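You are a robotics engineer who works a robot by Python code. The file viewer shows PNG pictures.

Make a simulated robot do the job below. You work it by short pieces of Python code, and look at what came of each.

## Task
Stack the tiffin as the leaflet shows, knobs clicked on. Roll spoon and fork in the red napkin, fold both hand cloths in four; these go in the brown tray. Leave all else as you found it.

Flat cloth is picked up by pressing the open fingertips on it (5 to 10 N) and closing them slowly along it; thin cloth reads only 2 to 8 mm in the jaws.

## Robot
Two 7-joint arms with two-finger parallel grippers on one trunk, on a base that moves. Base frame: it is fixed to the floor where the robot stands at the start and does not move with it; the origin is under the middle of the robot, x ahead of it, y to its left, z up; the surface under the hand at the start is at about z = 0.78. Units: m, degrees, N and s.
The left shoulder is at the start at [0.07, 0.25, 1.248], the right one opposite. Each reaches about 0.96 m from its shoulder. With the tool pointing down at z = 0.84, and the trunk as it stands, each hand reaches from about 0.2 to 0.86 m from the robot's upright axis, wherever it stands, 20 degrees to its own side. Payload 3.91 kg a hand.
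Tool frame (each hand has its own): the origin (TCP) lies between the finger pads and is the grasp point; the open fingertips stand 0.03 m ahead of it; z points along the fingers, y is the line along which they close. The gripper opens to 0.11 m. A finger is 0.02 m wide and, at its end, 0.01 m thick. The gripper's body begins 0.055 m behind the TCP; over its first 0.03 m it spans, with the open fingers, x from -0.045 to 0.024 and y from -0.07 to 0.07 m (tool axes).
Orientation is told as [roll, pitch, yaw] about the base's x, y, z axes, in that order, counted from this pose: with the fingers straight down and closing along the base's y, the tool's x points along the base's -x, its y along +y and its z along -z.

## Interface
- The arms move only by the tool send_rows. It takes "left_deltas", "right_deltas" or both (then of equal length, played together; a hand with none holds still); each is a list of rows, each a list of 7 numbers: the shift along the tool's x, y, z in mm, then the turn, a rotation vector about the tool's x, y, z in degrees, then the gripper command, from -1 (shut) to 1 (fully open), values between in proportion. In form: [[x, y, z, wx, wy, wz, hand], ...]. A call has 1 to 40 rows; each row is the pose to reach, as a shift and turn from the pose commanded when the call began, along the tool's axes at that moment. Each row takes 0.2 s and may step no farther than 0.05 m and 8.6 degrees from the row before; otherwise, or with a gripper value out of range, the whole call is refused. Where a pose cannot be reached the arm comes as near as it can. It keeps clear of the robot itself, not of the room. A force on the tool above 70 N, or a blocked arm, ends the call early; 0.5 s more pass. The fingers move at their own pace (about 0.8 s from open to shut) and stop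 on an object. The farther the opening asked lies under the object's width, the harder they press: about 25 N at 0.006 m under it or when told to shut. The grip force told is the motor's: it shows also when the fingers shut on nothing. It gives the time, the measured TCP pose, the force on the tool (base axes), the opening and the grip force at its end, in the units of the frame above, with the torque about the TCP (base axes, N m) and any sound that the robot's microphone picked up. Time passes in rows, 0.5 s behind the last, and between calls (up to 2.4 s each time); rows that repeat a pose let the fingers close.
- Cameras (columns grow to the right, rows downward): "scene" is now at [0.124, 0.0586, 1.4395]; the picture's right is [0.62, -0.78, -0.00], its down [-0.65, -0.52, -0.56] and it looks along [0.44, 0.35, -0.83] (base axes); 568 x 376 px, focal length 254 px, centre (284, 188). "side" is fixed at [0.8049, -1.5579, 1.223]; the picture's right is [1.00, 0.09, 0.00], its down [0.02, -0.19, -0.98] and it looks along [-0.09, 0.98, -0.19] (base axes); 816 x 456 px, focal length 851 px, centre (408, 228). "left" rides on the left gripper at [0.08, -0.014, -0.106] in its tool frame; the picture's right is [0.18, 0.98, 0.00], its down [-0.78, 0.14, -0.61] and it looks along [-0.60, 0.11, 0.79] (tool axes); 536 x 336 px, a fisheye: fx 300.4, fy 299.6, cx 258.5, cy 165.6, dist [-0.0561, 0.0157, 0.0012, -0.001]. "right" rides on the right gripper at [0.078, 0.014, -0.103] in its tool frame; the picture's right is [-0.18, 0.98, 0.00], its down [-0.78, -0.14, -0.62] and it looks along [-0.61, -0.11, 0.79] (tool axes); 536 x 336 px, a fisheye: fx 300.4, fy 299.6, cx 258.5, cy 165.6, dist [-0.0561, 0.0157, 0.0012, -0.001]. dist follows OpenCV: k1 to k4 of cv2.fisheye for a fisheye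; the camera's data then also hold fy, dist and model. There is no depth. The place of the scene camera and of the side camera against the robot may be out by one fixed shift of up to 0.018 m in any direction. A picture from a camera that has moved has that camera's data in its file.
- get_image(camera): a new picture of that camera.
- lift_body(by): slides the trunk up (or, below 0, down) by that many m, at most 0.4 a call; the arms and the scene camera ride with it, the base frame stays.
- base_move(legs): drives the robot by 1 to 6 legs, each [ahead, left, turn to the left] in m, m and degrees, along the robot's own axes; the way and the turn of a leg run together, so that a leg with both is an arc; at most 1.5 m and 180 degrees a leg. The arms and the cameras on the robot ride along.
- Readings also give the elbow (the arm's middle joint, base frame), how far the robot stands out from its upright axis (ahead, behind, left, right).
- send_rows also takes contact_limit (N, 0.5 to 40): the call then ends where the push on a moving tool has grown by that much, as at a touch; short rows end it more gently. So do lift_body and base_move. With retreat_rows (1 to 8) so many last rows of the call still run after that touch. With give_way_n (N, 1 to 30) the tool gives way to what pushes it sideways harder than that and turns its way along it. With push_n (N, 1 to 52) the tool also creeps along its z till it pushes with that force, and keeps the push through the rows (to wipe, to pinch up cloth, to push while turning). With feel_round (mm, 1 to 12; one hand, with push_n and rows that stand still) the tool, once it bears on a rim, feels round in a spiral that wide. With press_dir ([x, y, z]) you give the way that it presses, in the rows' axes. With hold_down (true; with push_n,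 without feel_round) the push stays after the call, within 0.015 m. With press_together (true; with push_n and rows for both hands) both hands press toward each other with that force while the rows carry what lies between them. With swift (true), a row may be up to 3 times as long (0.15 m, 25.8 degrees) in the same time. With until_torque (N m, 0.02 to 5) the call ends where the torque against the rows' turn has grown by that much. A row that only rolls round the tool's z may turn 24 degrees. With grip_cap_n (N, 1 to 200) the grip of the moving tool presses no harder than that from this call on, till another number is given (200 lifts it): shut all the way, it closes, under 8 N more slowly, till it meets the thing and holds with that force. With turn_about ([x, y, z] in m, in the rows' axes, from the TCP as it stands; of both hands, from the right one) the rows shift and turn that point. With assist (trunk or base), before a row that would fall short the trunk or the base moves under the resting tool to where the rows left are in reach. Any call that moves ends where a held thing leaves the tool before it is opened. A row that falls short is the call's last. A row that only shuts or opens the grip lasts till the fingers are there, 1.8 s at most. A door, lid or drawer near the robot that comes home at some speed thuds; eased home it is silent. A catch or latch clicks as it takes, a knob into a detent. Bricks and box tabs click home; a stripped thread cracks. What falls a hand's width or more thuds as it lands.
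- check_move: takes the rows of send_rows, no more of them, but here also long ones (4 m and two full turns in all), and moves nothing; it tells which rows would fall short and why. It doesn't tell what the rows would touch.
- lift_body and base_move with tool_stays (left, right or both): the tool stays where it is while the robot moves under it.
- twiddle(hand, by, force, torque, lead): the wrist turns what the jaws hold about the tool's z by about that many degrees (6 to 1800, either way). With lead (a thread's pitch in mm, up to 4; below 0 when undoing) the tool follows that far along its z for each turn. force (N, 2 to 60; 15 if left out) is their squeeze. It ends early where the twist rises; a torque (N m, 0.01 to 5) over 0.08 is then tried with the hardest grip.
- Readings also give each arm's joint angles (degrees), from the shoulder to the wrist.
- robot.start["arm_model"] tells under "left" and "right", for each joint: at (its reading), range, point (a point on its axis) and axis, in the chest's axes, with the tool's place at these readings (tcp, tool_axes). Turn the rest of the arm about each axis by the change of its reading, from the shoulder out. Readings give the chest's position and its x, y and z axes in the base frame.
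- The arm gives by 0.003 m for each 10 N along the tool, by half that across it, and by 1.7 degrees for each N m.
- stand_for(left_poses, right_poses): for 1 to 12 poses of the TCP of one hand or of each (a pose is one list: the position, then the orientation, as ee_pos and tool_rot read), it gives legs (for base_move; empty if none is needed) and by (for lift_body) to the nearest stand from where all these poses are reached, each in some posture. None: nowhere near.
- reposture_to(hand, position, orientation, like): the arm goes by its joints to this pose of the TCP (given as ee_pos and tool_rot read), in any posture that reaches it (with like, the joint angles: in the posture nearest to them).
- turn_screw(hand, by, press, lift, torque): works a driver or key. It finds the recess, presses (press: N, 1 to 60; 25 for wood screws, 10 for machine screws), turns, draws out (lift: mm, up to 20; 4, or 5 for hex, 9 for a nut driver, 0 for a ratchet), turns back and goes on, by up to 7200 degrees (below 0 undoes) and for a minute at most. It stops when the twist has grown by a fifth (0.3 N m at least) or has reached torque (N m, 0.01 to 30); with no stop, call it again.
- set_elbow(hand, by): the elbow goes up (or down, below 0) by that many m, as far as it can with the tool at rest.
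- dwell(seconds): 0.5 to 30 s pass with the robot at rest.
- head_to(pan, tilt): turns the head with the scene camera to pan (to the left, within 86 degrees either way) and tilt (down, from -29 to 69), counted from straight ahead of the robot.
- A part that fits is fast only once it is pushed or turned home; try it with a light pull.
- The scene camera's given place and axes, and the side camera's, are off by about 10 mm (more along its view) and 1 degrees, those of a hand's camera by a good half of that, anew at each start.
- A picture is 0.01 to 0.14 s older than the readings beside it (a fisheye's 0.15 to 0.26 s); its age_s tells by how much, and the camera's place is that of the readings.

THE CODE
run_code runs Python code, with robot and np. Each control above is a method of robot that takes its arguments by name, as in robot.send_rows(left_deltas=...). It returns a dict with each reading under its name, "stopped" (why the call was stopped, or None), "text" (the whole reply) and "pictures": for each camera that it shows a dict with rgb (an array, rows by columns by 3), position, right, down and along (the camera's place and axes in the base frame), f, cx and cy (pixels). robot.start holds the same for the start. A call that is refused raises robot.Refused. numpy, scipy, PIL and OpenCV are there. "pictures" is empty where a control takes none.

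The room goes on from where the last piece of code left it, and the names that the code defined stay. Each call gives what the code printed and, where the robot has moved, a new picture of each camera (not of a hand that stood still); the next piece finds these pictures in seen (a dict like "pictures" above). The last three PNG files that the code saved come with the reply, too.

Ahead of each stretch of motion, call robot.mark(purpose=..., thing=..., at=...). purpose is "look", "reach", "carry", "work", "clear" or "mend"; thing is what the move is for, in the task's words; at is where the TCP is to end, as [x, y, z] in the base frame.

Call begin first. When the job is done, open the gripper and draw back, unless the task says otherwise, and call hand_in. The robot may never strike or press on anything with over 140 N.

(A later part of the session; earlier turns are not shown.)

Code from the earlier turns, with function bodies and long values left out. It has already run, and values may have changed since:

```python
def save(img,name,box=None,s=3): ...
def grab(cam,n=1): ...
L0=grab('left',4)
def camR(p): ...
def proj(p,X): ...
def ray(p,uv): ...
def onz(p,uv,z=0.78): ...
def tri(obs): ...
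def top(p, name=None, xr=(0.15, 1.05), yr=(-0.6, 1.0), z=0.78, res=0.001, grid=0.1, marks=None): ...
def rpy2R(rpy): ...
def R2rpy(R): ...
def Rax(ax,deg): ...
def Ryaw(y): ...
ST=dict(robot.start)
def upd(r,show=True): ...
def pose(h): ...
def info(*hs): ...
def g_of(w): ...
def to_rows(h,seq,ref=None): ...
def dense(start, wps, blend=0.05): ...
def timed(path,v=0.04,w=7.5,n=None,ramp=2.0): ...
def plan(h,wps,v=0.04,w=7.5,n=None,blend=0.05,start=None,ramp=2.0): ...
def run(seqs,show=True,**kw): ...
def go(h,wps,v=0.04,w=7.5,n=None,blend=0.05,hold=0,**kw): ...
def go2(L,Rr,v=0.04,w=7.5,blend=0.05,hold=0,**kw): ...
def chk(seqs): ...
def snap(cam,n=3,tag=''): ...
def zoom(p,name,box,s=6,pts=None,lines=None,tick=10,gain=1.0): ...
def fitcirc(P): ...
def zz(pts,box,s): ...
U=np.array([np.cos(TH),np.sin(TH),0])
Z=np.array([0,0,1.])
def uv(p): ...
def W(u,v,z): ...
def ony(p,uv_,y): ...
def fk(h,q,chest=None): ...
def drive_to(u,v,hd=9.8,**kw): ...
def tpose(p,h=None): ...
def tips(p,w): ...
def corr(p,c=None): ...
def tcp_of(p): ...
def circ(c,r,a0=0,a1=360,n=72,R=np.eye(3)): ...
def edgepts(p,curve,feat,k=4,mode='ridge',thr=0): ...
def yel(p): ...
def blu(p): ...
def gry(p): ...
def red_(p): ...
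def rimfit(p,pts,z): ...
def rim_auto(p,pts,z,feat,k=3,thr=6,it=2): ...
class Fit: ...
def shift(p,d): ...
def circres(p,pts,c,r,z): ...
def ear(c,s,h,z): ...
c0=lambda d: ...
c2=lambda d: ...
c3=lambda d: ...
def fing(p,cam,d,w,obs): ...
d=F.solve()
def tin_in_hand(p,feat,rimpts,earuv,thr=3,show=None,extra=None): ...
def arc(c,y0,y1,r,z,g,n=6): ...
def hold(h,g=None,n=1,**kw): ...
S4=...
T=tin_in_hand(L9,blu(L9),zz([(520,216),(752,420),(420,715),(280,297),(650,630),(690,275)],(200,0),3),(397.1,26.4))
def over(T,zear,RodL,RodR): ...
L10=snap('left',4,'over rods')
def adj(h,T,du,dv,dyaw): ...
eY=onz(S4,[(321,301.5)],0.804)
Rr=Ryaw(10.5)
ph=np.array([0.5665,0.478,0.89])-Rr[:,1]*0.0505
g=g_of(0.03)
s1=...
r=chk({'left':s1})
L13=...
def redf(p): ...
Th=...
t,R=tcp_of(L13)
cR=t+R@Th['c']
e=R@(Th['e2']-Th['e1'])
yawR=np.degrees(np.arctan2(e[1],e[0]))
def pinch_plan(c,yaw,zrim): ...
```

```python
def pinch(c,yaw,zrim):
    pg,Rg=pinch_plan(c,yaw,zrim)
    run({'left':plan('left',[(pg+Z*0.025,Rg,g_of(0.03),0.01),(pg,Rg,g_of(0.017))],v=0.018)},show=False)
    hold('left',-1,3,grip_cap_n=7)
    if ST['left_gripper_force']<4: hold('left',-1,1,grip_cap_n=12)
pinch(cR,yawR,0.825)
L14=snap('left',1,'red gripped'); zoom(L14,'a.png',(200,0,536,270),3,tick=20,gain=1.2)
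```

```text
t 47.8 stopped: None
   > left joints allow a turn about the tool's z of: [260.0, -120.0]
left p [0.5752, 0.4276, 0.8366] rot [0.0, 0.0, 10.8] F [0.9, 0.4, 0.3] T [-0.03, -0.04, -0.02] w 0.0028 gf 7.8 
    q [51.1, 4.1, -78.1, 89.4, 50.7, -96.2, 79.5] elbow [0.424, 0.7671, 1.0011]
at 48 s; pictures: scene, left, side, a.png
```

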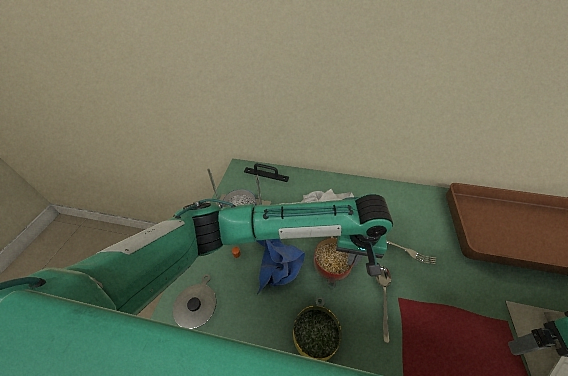

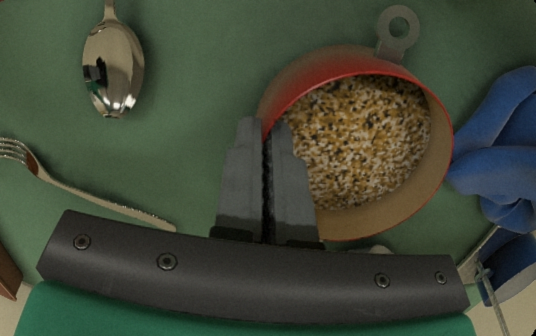

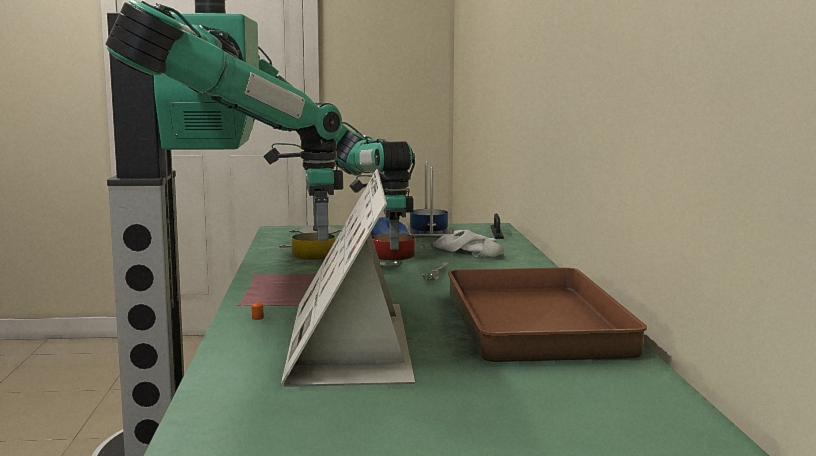

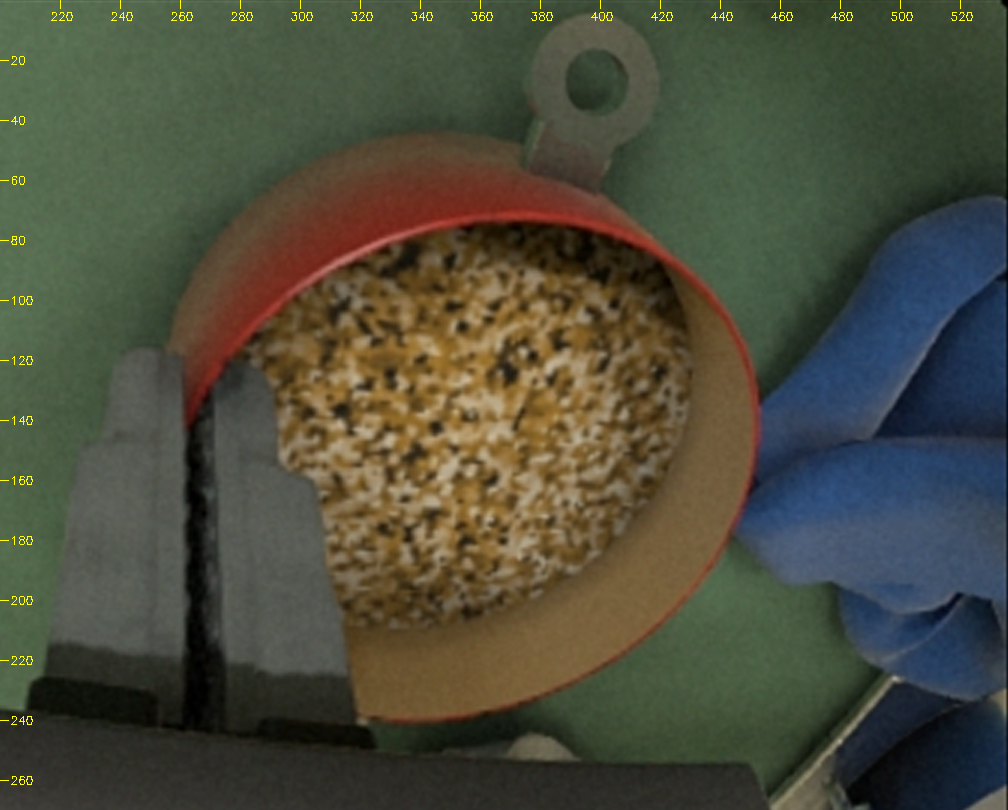

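```python
PT=np.array([0.5806,0.7995,1.013]); RT=Ryaw(-79.95)
def carry_tin(thing,zend):
    t,R=pose('left')
    robot.mark(purpose='carry',thing=thing,at=[0.581,0.80,zend])
    s=[(t,R,-1)]+plan('left',[(t+Z*0.09,R,-1,0.06),(PT-U*0.1+Z*0.012,RT,-1,0.05),(PT,RT,-1)],v=0.032,w=6.5,ramp=3)
    r=chk({'left':s})
    if 'fall short' in r['text']: return False
    run({'left':s},grip_cap_n=22); return True
def look_rods(tag):
    global Lx,Dx,Sx
    Lx=snap('left',4,tag); Dx=snap('side',4,tag); Sx=snap('scene',4,tag)
    zoom(Lx,'a.png',(350,0,440,80),11,tick=10,gain=1.3)
    zoom(Dx,'b.png',(395,135,465,195),14,tick=5)
    zoom(Sx,'c.png',(180,130,300,230),9,tick=10)
if carry_tin('red tin',0.888): look_rods('red over')
```

```text
every row is in reach
t 52.8 stopped: None
   > left joints allow a turn about the tool's z of: [130.0, -210.0]
left p [0.5799, 0.8005, 1.0127] rot [0.0, 0.0, -79.8] F [0.0, -0.2, -2.7] T [0.01, 0.13, 0.0] w 0.0026 gf 25.2 
    q [72.1, 53.1, -74.2, 110.5, 80.3, -94.9, -34.4] elbow [0.3039, 1.0502, 1.176]
at 53 s; pictures: scene, left, side, a.png, b.png, c.png
```

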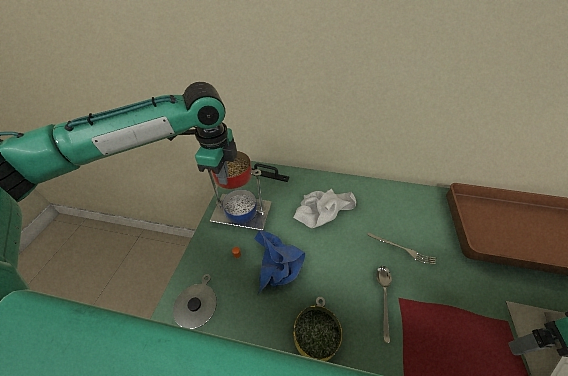

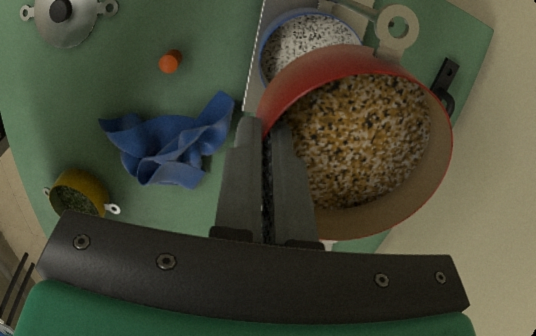

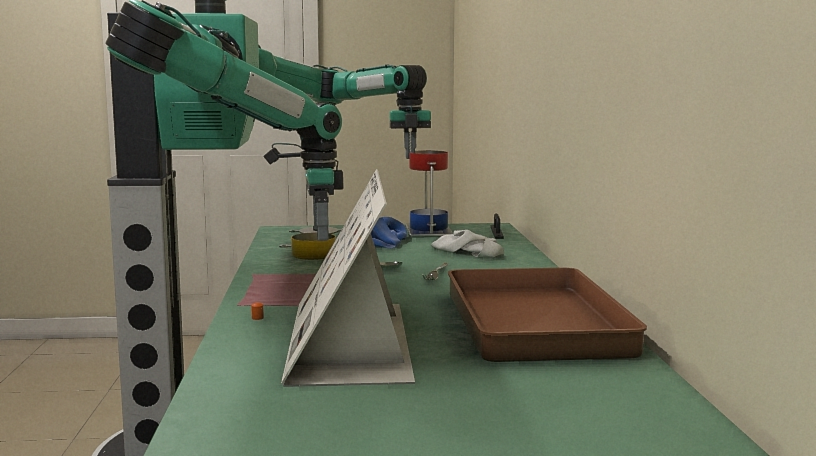

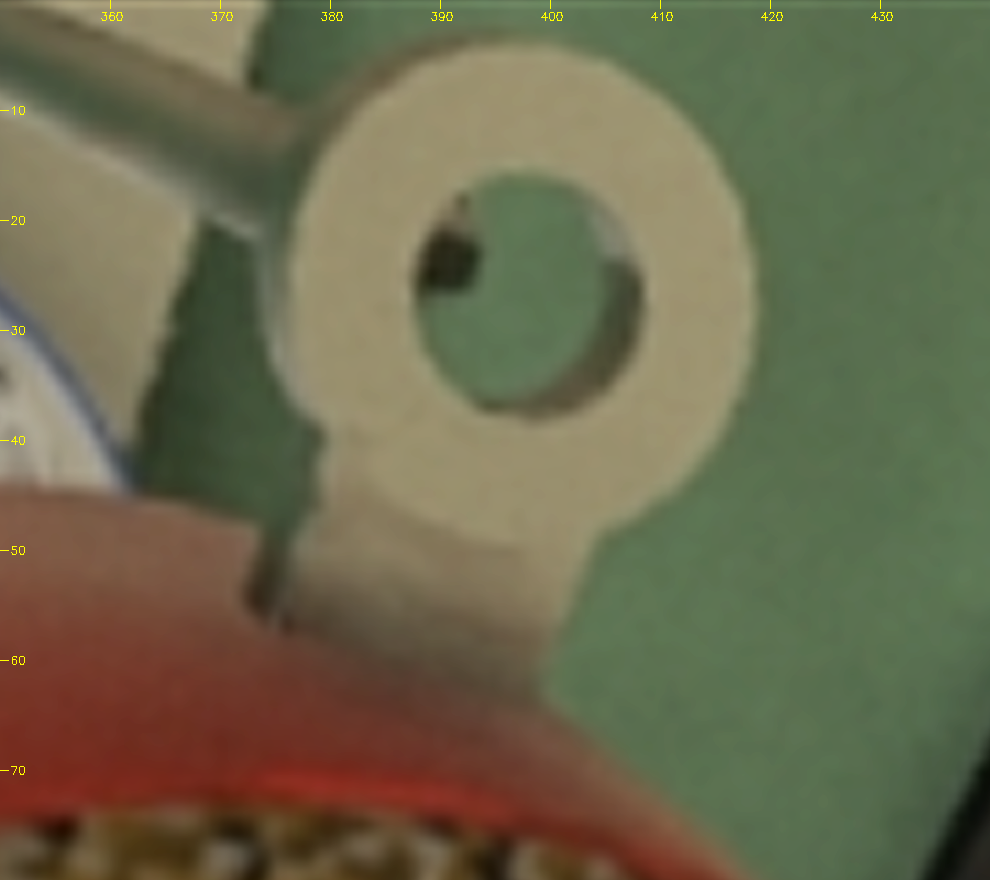

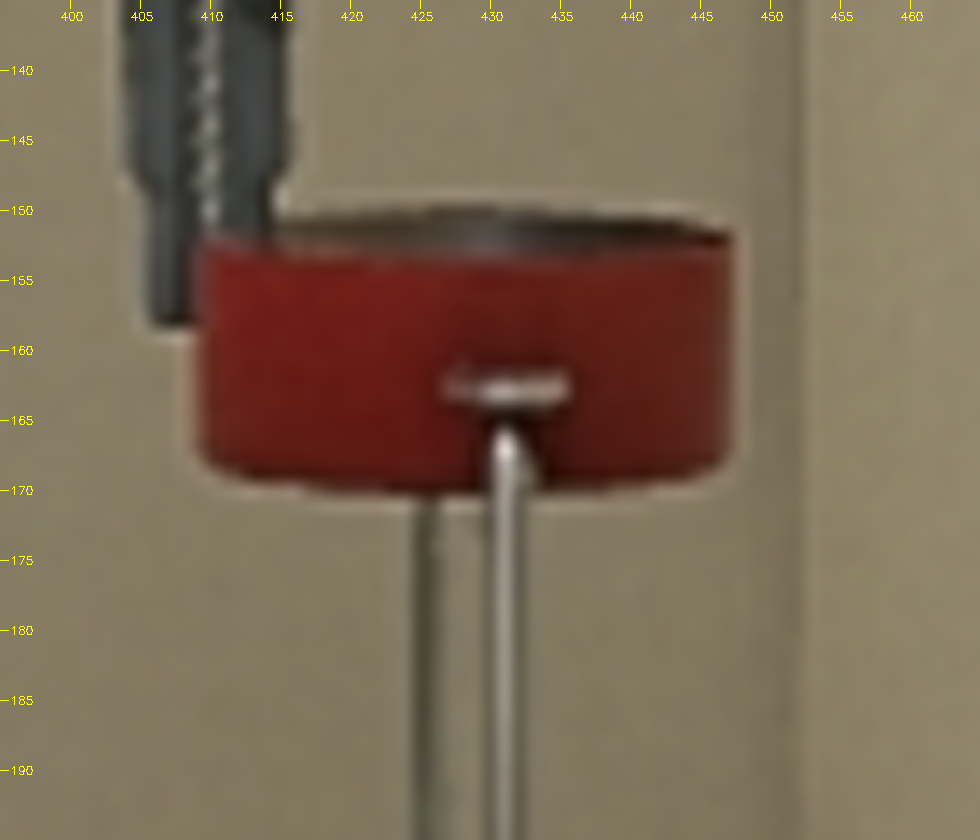

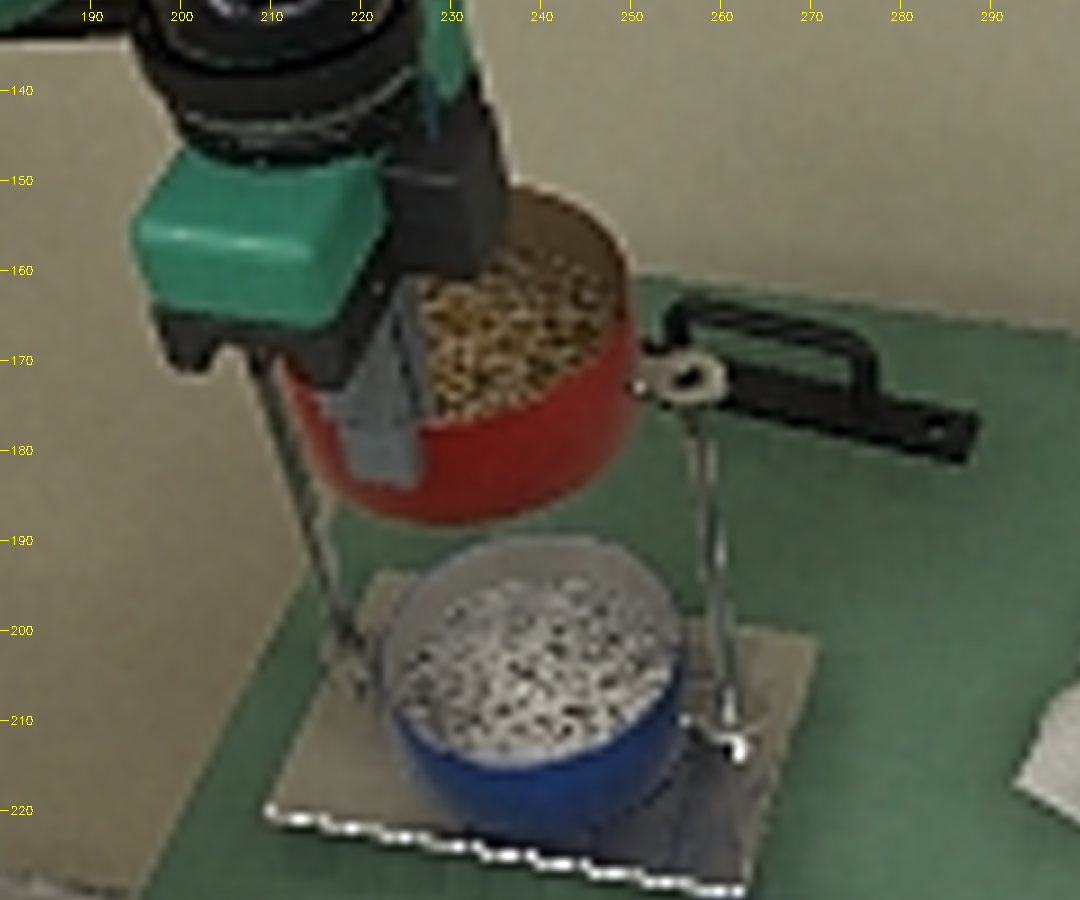

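```python
def rod_off(Lx,earuv,tipuv,ez=0.0319):
    c=corr(Lx); t,R=tcp_of(Lx); e=onz(c,earuv,t[2]-ez); r=onz(c,tipuv,0.971); print('ear',e,'rod',r,'d uv',uv(r-e)); return uv(r-e)
o=rod_off(Lx,(398.2,26.7),(390.6,23.7))
def thread(T,du,dv,dyaw,zland,thing):
    p1,R1_=adj('left',T,du,dv,dyaw)
    robot.mark(purpose='work',thing=thing+' onto the rods',at=list(map(float,np.r_[p1[:2],zland])))
    r=run({'left':plan('left',[(p1-Z*0.002,R1_,-1,0.001),(p1-Z*0.026,R1_,-1)],v=0.005,ramp=1)},contact_limit=5)
    if r['stopped']: return r
    t,R=pose('left')
    if t[2]-zland>0.03:
        run({'left':plan('left',[(np.r_[t[:2],zland+0.01],R,-1)],v=0.016)})
        t,R=pose('left')
    return run({'left':plan('left',[(np.r_[t[:2],zland-0.008],R,-1)],v=0.003,ramp=1)},contact_limit=4)
thread(T,0.0004,-0.0008,-0.1,0.889,'red tin')
Dx=snap('side',3,'red down'); zoom(Dx,'b.png',(385,150,475,245),10,tick=5)
```

```text
ear [0.6171 0.8784 0.9808] rod [0.6175 0.8779 0.971 ] d uv [ 0.0004 -0.0005 -0.0098]
t 54.7 stopped: None
   > left joints allow a turn about the tool's z of: [130.0, -210.0]
left p [0.5806, 0.8003, 0.9859] rot [0.0, 0.1, -79.8] F [0.2, 0.1, -2.3] T [-0.04, 0.17, 0.01] w 0.0026 gf 25.0 
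    q [70.5, 52.9, -76.1, 109.8, 78.3, -92.1, -34.6] elbow [0.3019, 1.0481, 1.168]
t 56.7 stopped: None
   > left joints allow a turn about the tool's z of: [140.0, -230.0]
left p [0.5802, 0.7994, 0.8992] rot [0.0, 0.0, -79.8] F [0.1, 0.1, -2.3] T [-0.04, 0.14, 0.0] w 0.0026 gf 25.2 
    q [64.0, 51.4, -80.4, 105.8, 71.5, -83.8, -35.8] elbow [0.3001, 1.041, 1.136]
t 58.5 stopped: stopped in row 6 (left hand): the force on the tool changed by as much as was asked; the commanded pose now lies on the row's line, as far along as the tool got
   > left joints allow a turn about the tool's z of: [140.0, -230.0]
   > stopped in row 6 (left hand): the force on the tool changed by as much as was asked; the commanded pose now lies on the row's line, as far along as the tool got
left p [0.5806, 0.7992, 0.8913] rot [0.0, 0.0, -79.8] F [0.1, -0.1, -0.4] T [-0.04, 0.1, 0.0] w 0.0026 gf 25.3 
    q [63.3, 51.2, -80.5, 105.3, 70.9, -83.1, -36.0] elbow [0.3, 1.04, 1.1321]
at 58 s; pictures: scene, left, side, b.png
```

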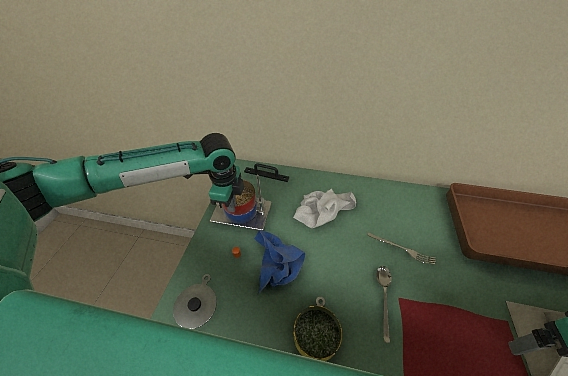

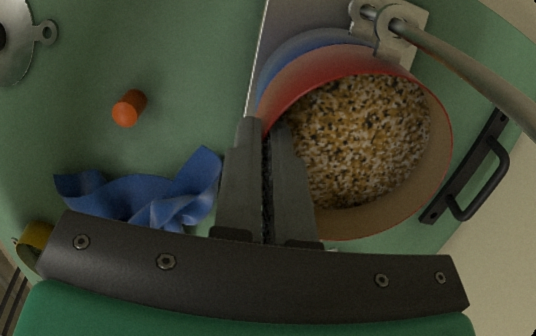

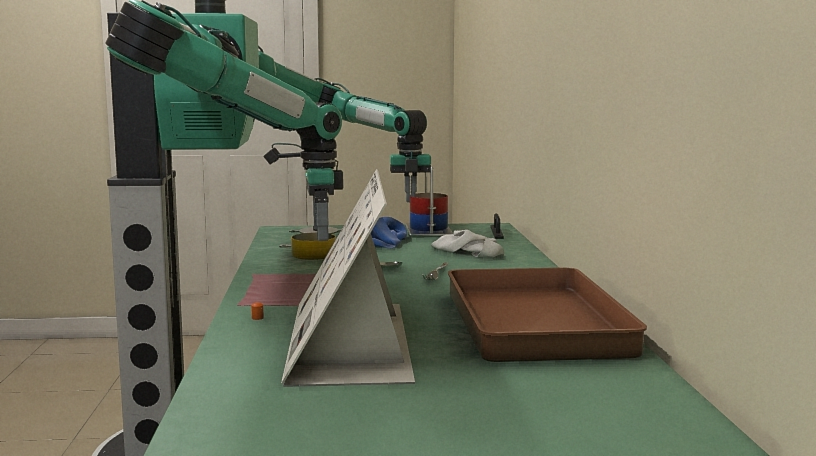

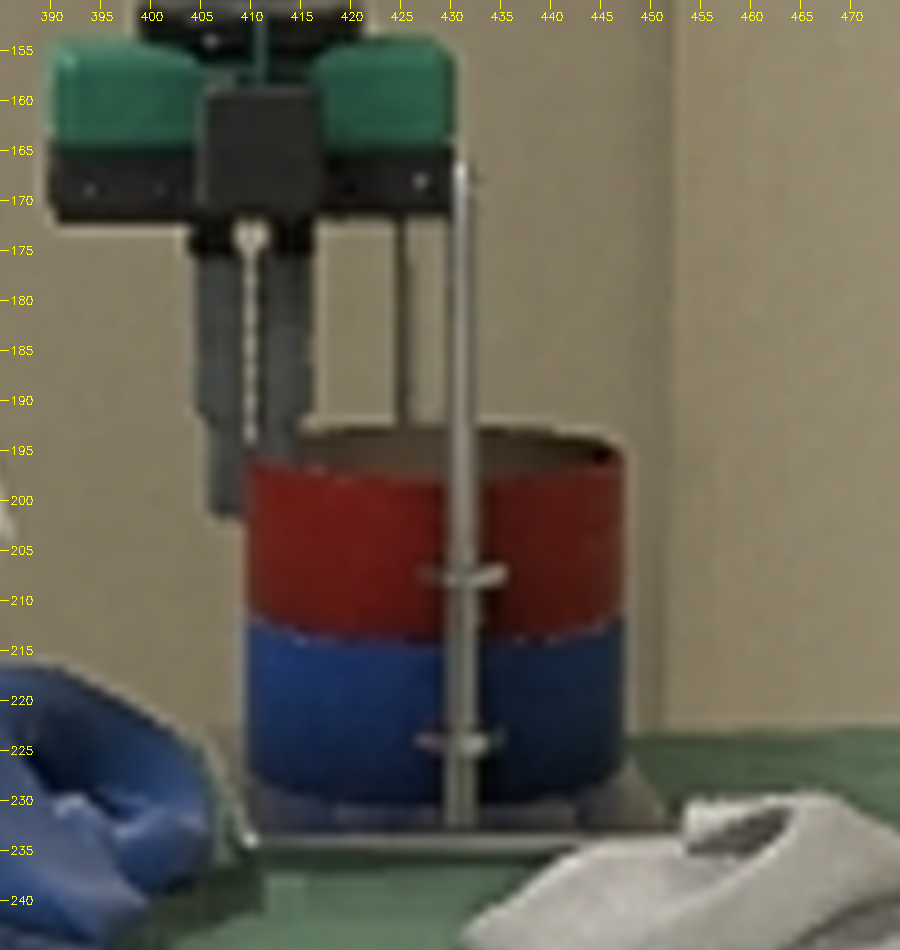

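```python
t,R=pose('left')
Rr=Ryaw(9.7); ph=np.array([0.3717,0.4681,0.885])-Rr[:,1]*0.0505
g=g_of(0.03)
s1=[(t,R,g)]*2+plan('left',[(t+Z*0.045,R,g,0.02),(t+Z*0.05-U*0.085,R,g,0.05),(ph+np.array([0.02,0.08,0.025]),Ryaw(-5),g_of(0.035),0.08),(ph,Rr,g_of(0.035))],start=(t,R,g),v=0.035)
print(len(s1)); r=chk({'left':s1+[(ph-Z*0.05,Rr,g)]})
if 'fall short' not in r['text']:
    robot.mark(purpose='reach',thing='yellow tin',at=list(map(float,np.r_[ph[:2],0.8365])))
    run({'left':s1})
    L15=snap('left',4,'hover yellow'); zoom(L15,'a.png',(180,0,536,270),4,tick=20,gain=1.2)
```

```text
20
every row is in reach
t 63.1 stopped: None
   > left joints allow a turn about the tool's z of: [300.0, -70.0]
left p [0.379, 0.4181, 0.8848] rot [0.2, 0.0, 9.5] F [0.2, 0.2, 0.0] T [-0.02, 0.03, 0.0] w 0.0356 gf 0.1 
    q [55.7, 5.8, -94.5, 119.7, 56.1, -100.0, 111.7] elbow [0.4371, 0.7811, 1.0231]
at 63 s; pictures: scene, left, side, a.png
```

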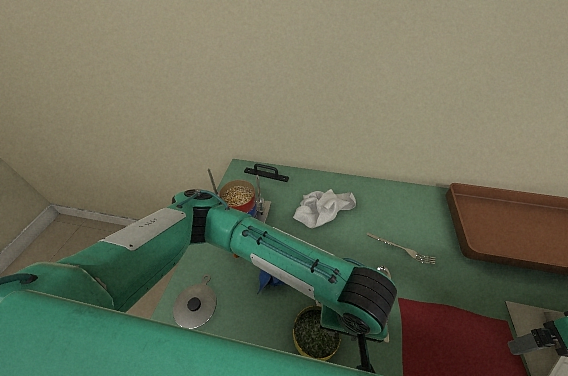

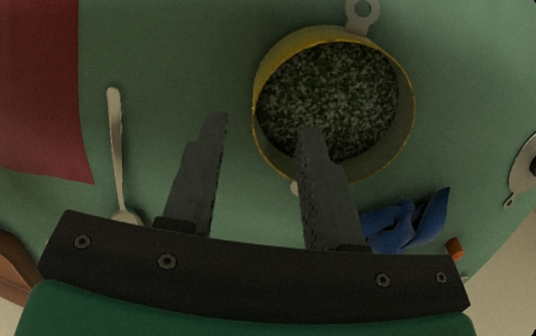

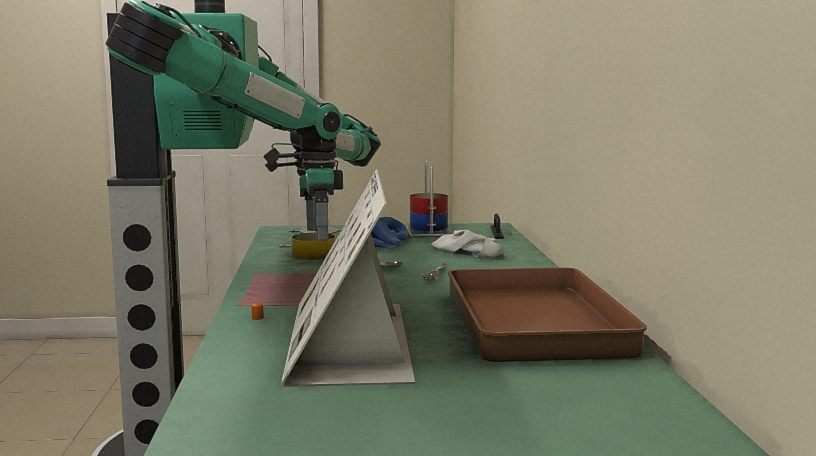

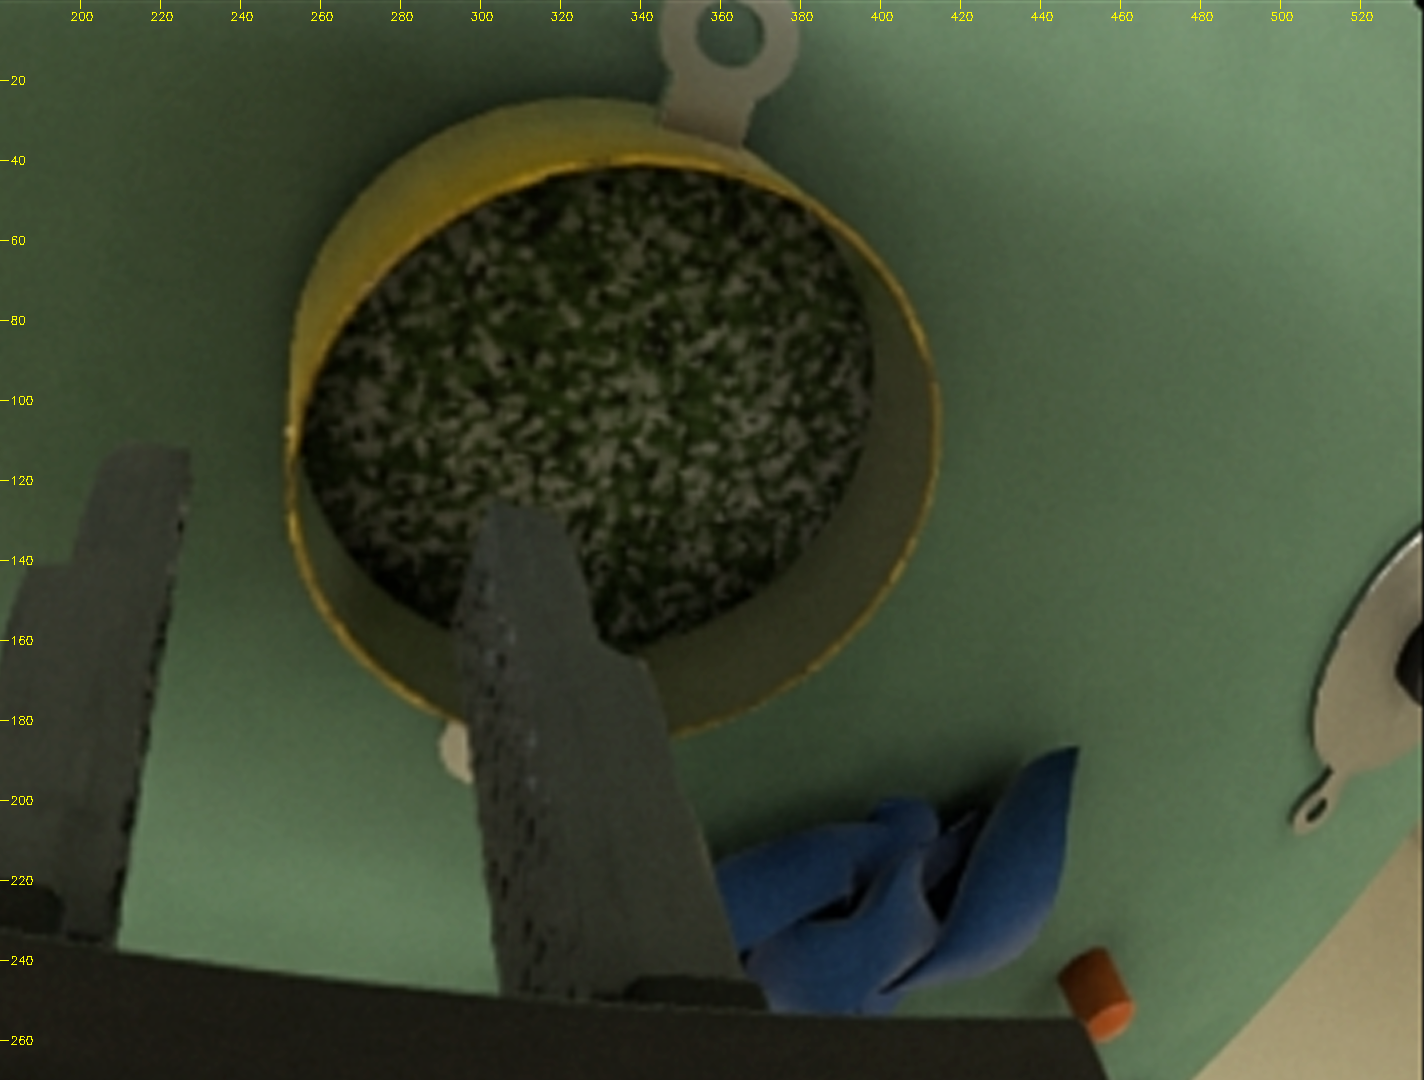

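```python
Th=tin_in_hand(L15,yel(L15),zz([(650,168),(932,430),(690,728),(302,450),(400,685),(860,610),(420,240)],(180,0),4),(362.7,8.5),thr=2)
t,R=tcp_of(L15); cY=t+R@Th['c']; e=R@(Th['e2']-Th['e1']); yawY=np.degrees(np.arctan2(e[1],e[0])); print(cY,yawY)
if np.linalg.norm(cY-[0.372,0.468,0.825])<0.006 and abs(yawY-9.7)<2:
    pinch(cY,yawY,0.825)
    L16=snap('left',1,'yellow gripped'); zoom(L16,'a.png',(200,0,536,270),3,tick=20,gain=1.4)
```

```text
rim centre(tool) [0.0009 0.048  0.0596] tilt x,y [0.3673 0.5053] ear angle -0.15971837623111104 n 106 rms mm 0.12027633026603696 ear res [ 0.1114 -0.5587]
 ears(tool) [0.0724 0.0476 0.0785] [-0.0702  0.048   0.0797]
[0.3697 0.4658 0.8255] 9.708607435351263
t 66.3 stopped: None
   > left joints allow a turn about the tool's z of: [310.0, -80.0]
left p [0.378, 0.4169, 0.8371] rot [-0.2, 0.0, 9.4] F [0.6, 0.0, 0.0] T [-0.03, 0.05, -0.03] w 0.0028 gf 7.9 
    q [52.5, 6.9, -98.1, 115.8, 51.0, -95.4, 109.1] elbow [0.4219, 0.786, 1.0051]
at 66 s; pictures: scene, left, side, a.png
```

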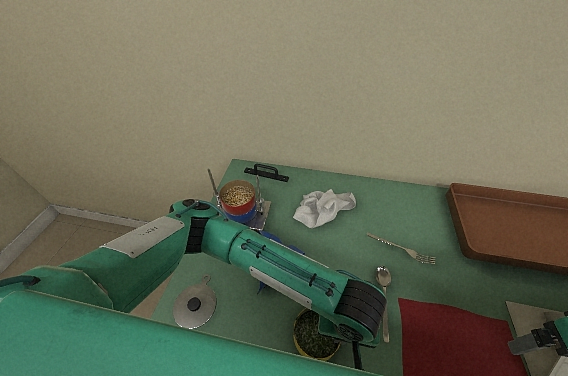

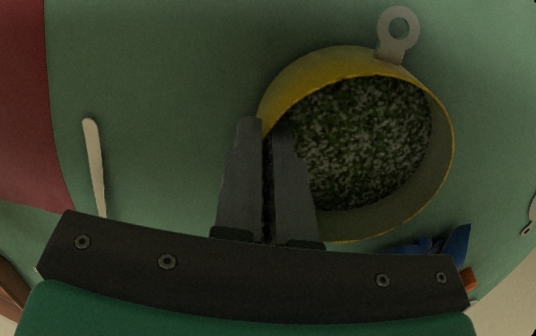

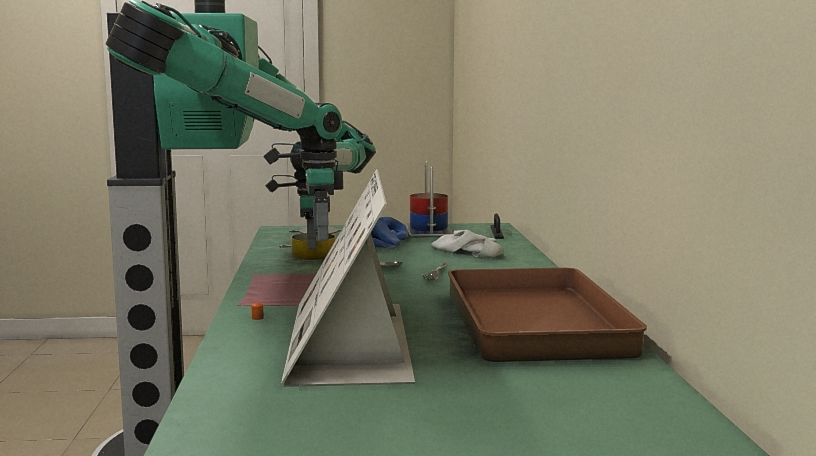

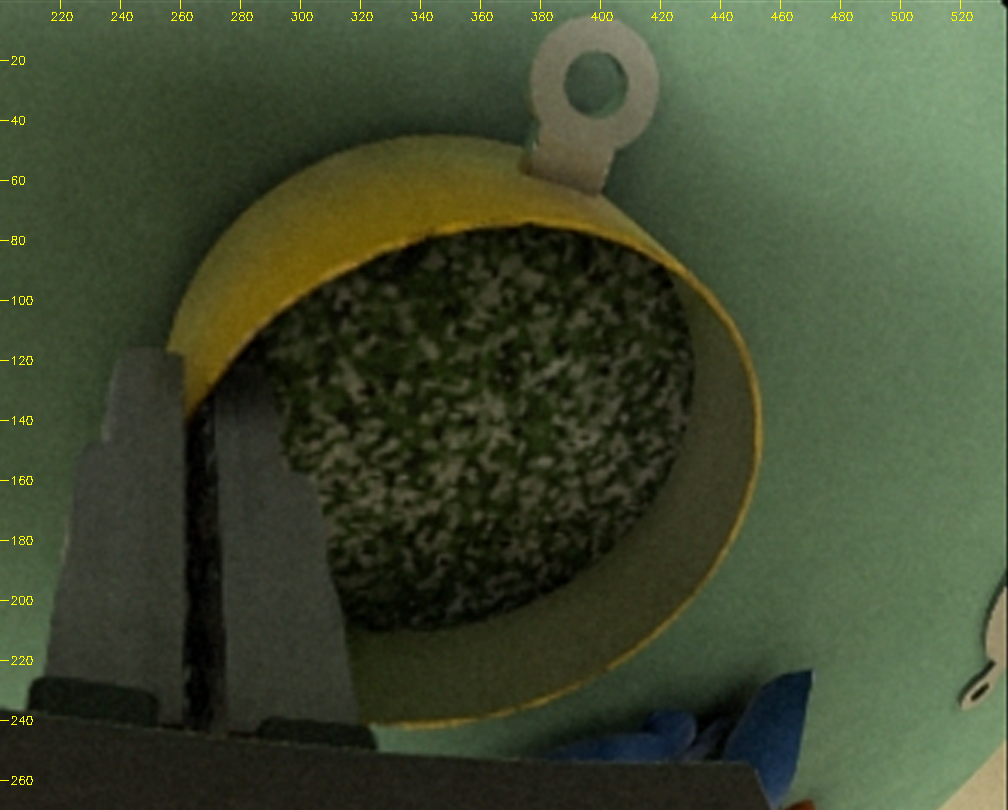

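```python
PT=np.array([0.5806,0.7998,1.013]); RT=Ryaw(-79.85)
if carry_tin('yellow tin',0.935): look_rods('yellow over')
```

```text
every row is in reach
t 71.4 stopped: None
   > left joints allow a turn about the tool's z of: [130.0, -200.0]
left p [0.5785, 0.8015, 1.013] rot [0.0, -0.1, -79.6] F [0.0, -0.2, -2.6] T [-0.01, 0.14, -0.01] w 0.0028 gf 24.9 
    q [81.6, 54.4, -86.1, 110.8, 84.3, -88.8, -33.3] elbow [0.3049, 1.0552, 1.213]
at 71 s; pictures: scene, left, side, a.png, b.png, c.png
```

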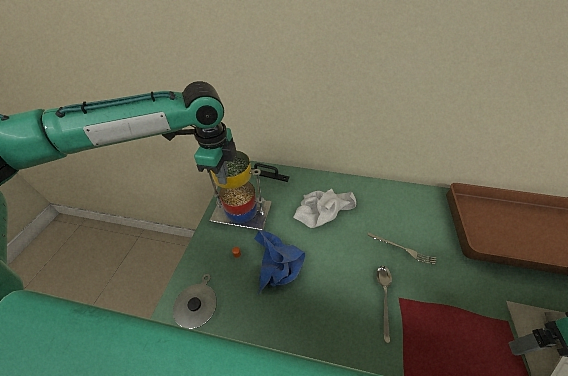

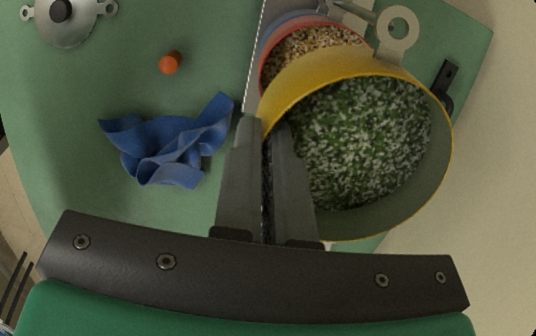

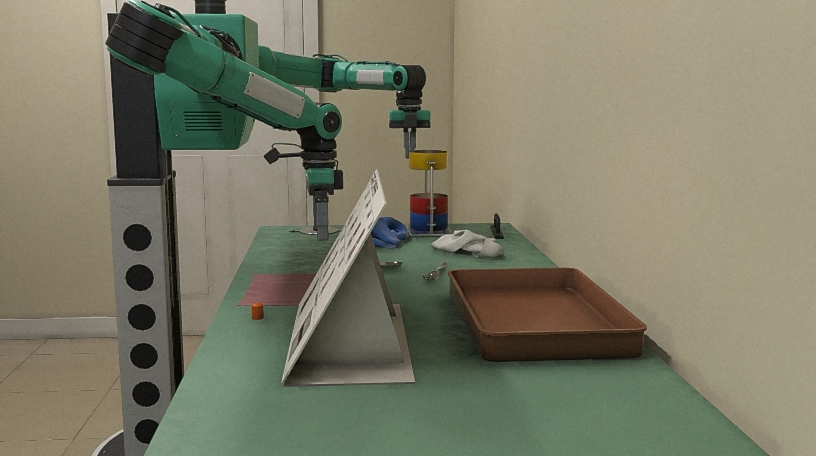

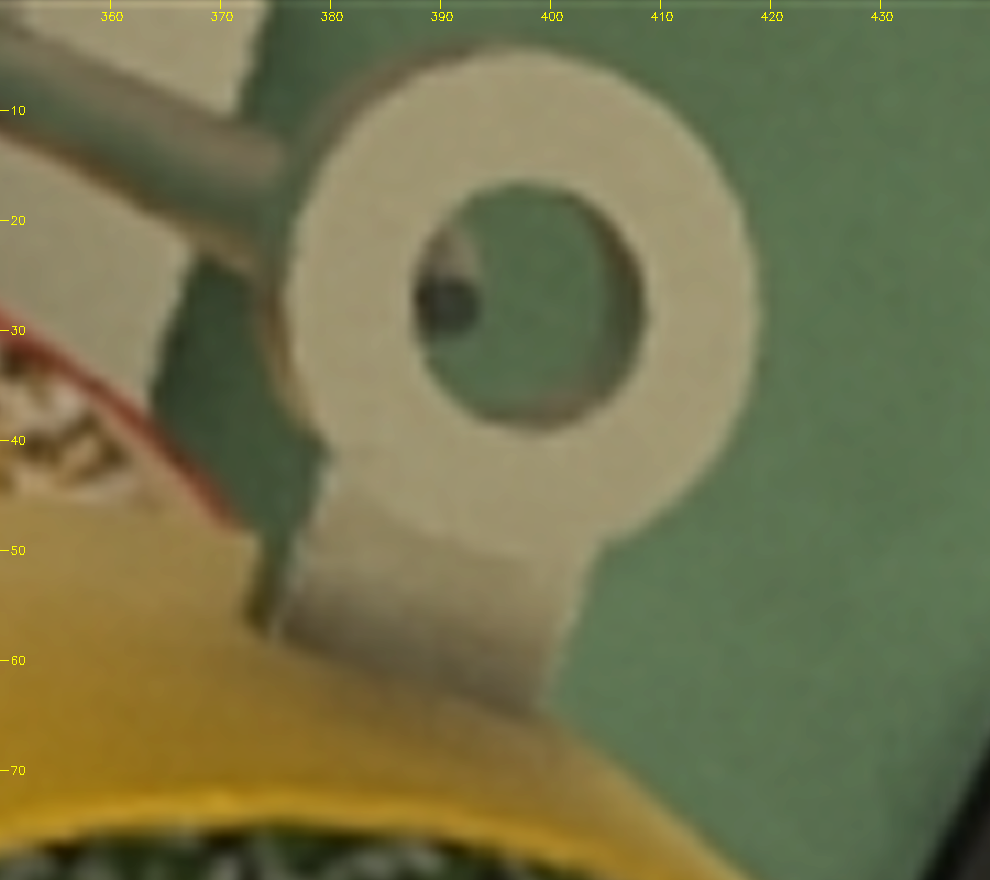

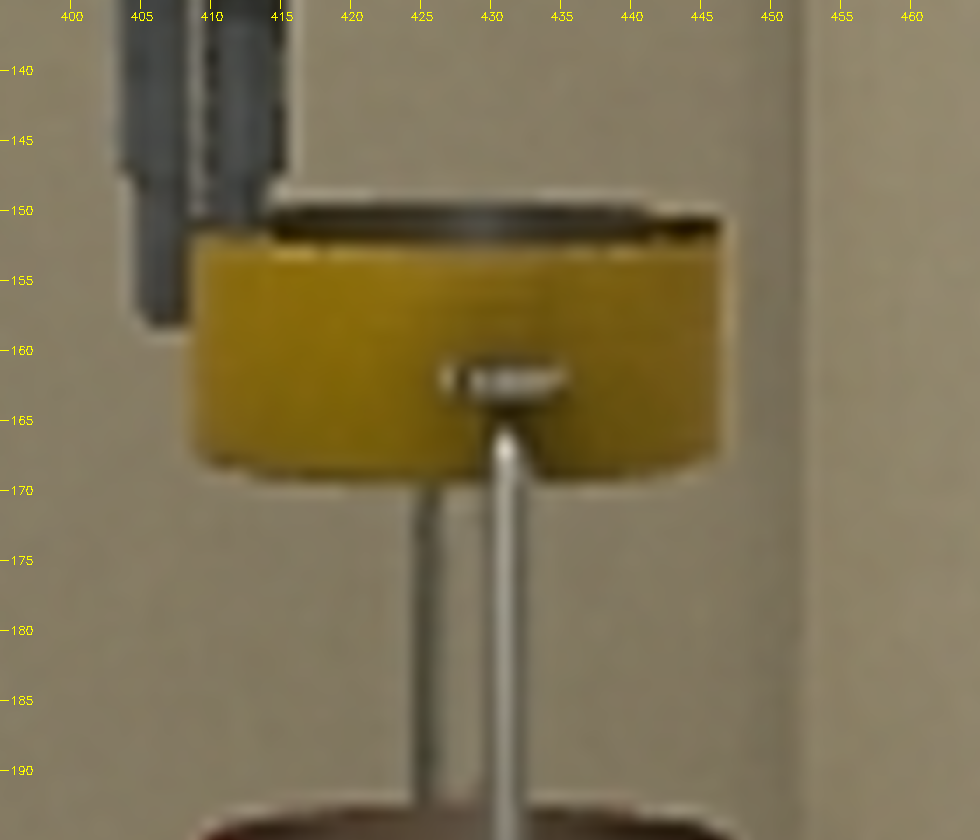

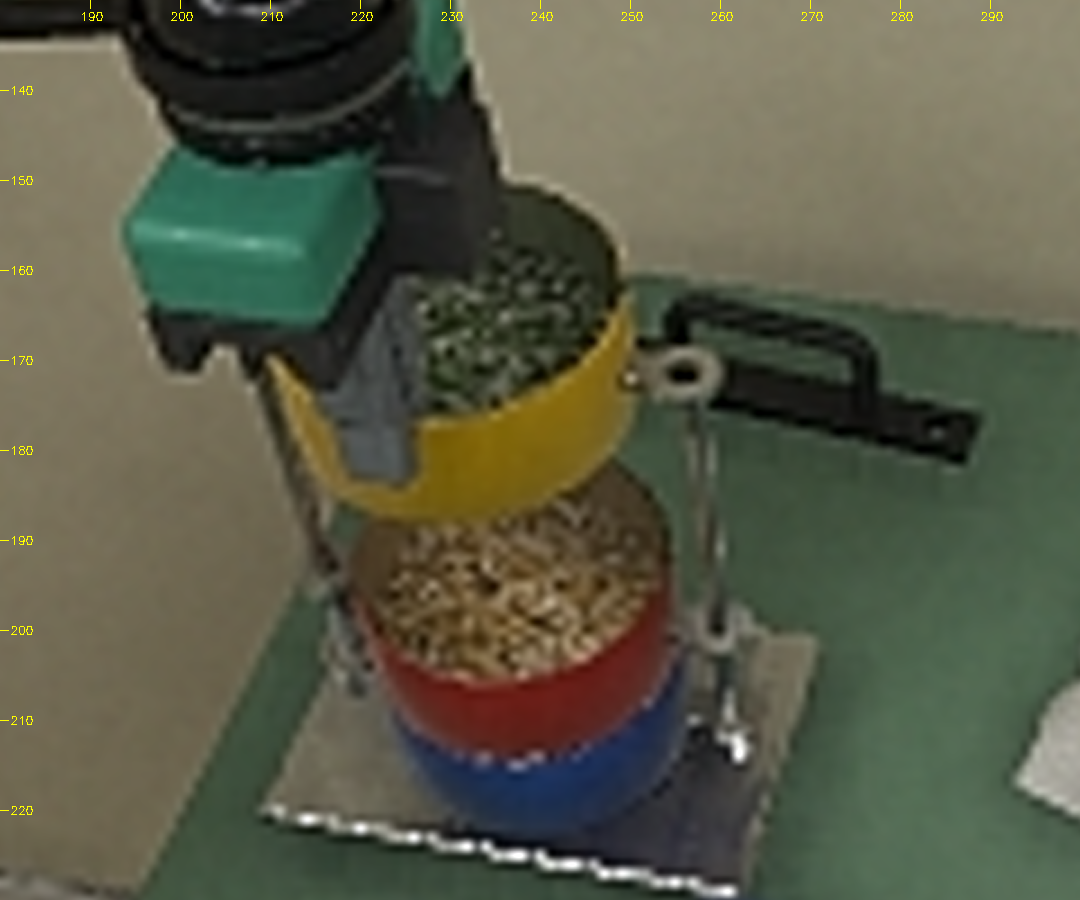

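```python
o=rod_off(Lx,(398.3,27.7),(390.6,27.7),0.031)
thread(T,0.0006,float(o[1]),-0.15,0.935,'yellow tin')
Dx=snap('side',3,'yel down'); zoom(Dx,'b.png',(385,150,475,245),10,tick=5)
L17=snap('left',3,'yel down')
```

```text
ear [0.6151 0.8792 0.9822] rod [0.617  0.8773 0.971 ] d uv [ 0.0016 -0.0022 -0.0112]
t 73.4 stopped: None
   > left joints allow a turn about the tool's z of: [140.0, -200.0]
left p [0.5796, 0.7996, 0.9866] rot [0.0, 0.0, -79.7] F [0.6, -0.1, -2.6] T [0.0, 0.13, -0.04] w 0.0028 gf 25.2 
    q [79.1, 53.8, -87.0, 110.1, 81.9, -86.7, -33.4] elbow [0.3059, 1.0529, 1.202]
t 74.8 stopped: None
   > left joints allow a turn about the tool's z of: [140.0, -210.0]
left p [0.5797, 0.7997, 0.9446] rot [0.0, -0.1, -79.6] F [0.4, 0.1, -2.4] T [-0.04, 0.18, 0.01] w 0.0028 gf 24.3 
    q [75.3, 53.1, -88.3, 108.5, 78.3, -83.1, -33.7] elbow [0.3069, 1.0499, 1.1842]
t 76.5 stopped: stopped in row 6 (left hand): the force on the tool changed by as much as was asked; the commanded pose now lies on the row's line, as far along as the tool got
   > left joints allow a turn about the tool's z of: [140.0, -210.0]
   > stopped in row 6 (left hand): the force on the tool changed by as much as was asked; the commanded pose now lies on the row's line, as far along as the tool got
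left p [0.5794, 0.7996, 0.9363] rot [0.0, -0.1, -79.6] F [0.1, 0.0, -2.6] T [-0.02, 0.14, 0.0] w 0.0028 gf 24.8 
    q [74.5, 52.9, -88.5, 108.1, 77.6, -82.4, -33.8] elbow [0.3071, 1.0488, 1.18]
at 76 s; pictures: scene, left, side, b.png
```

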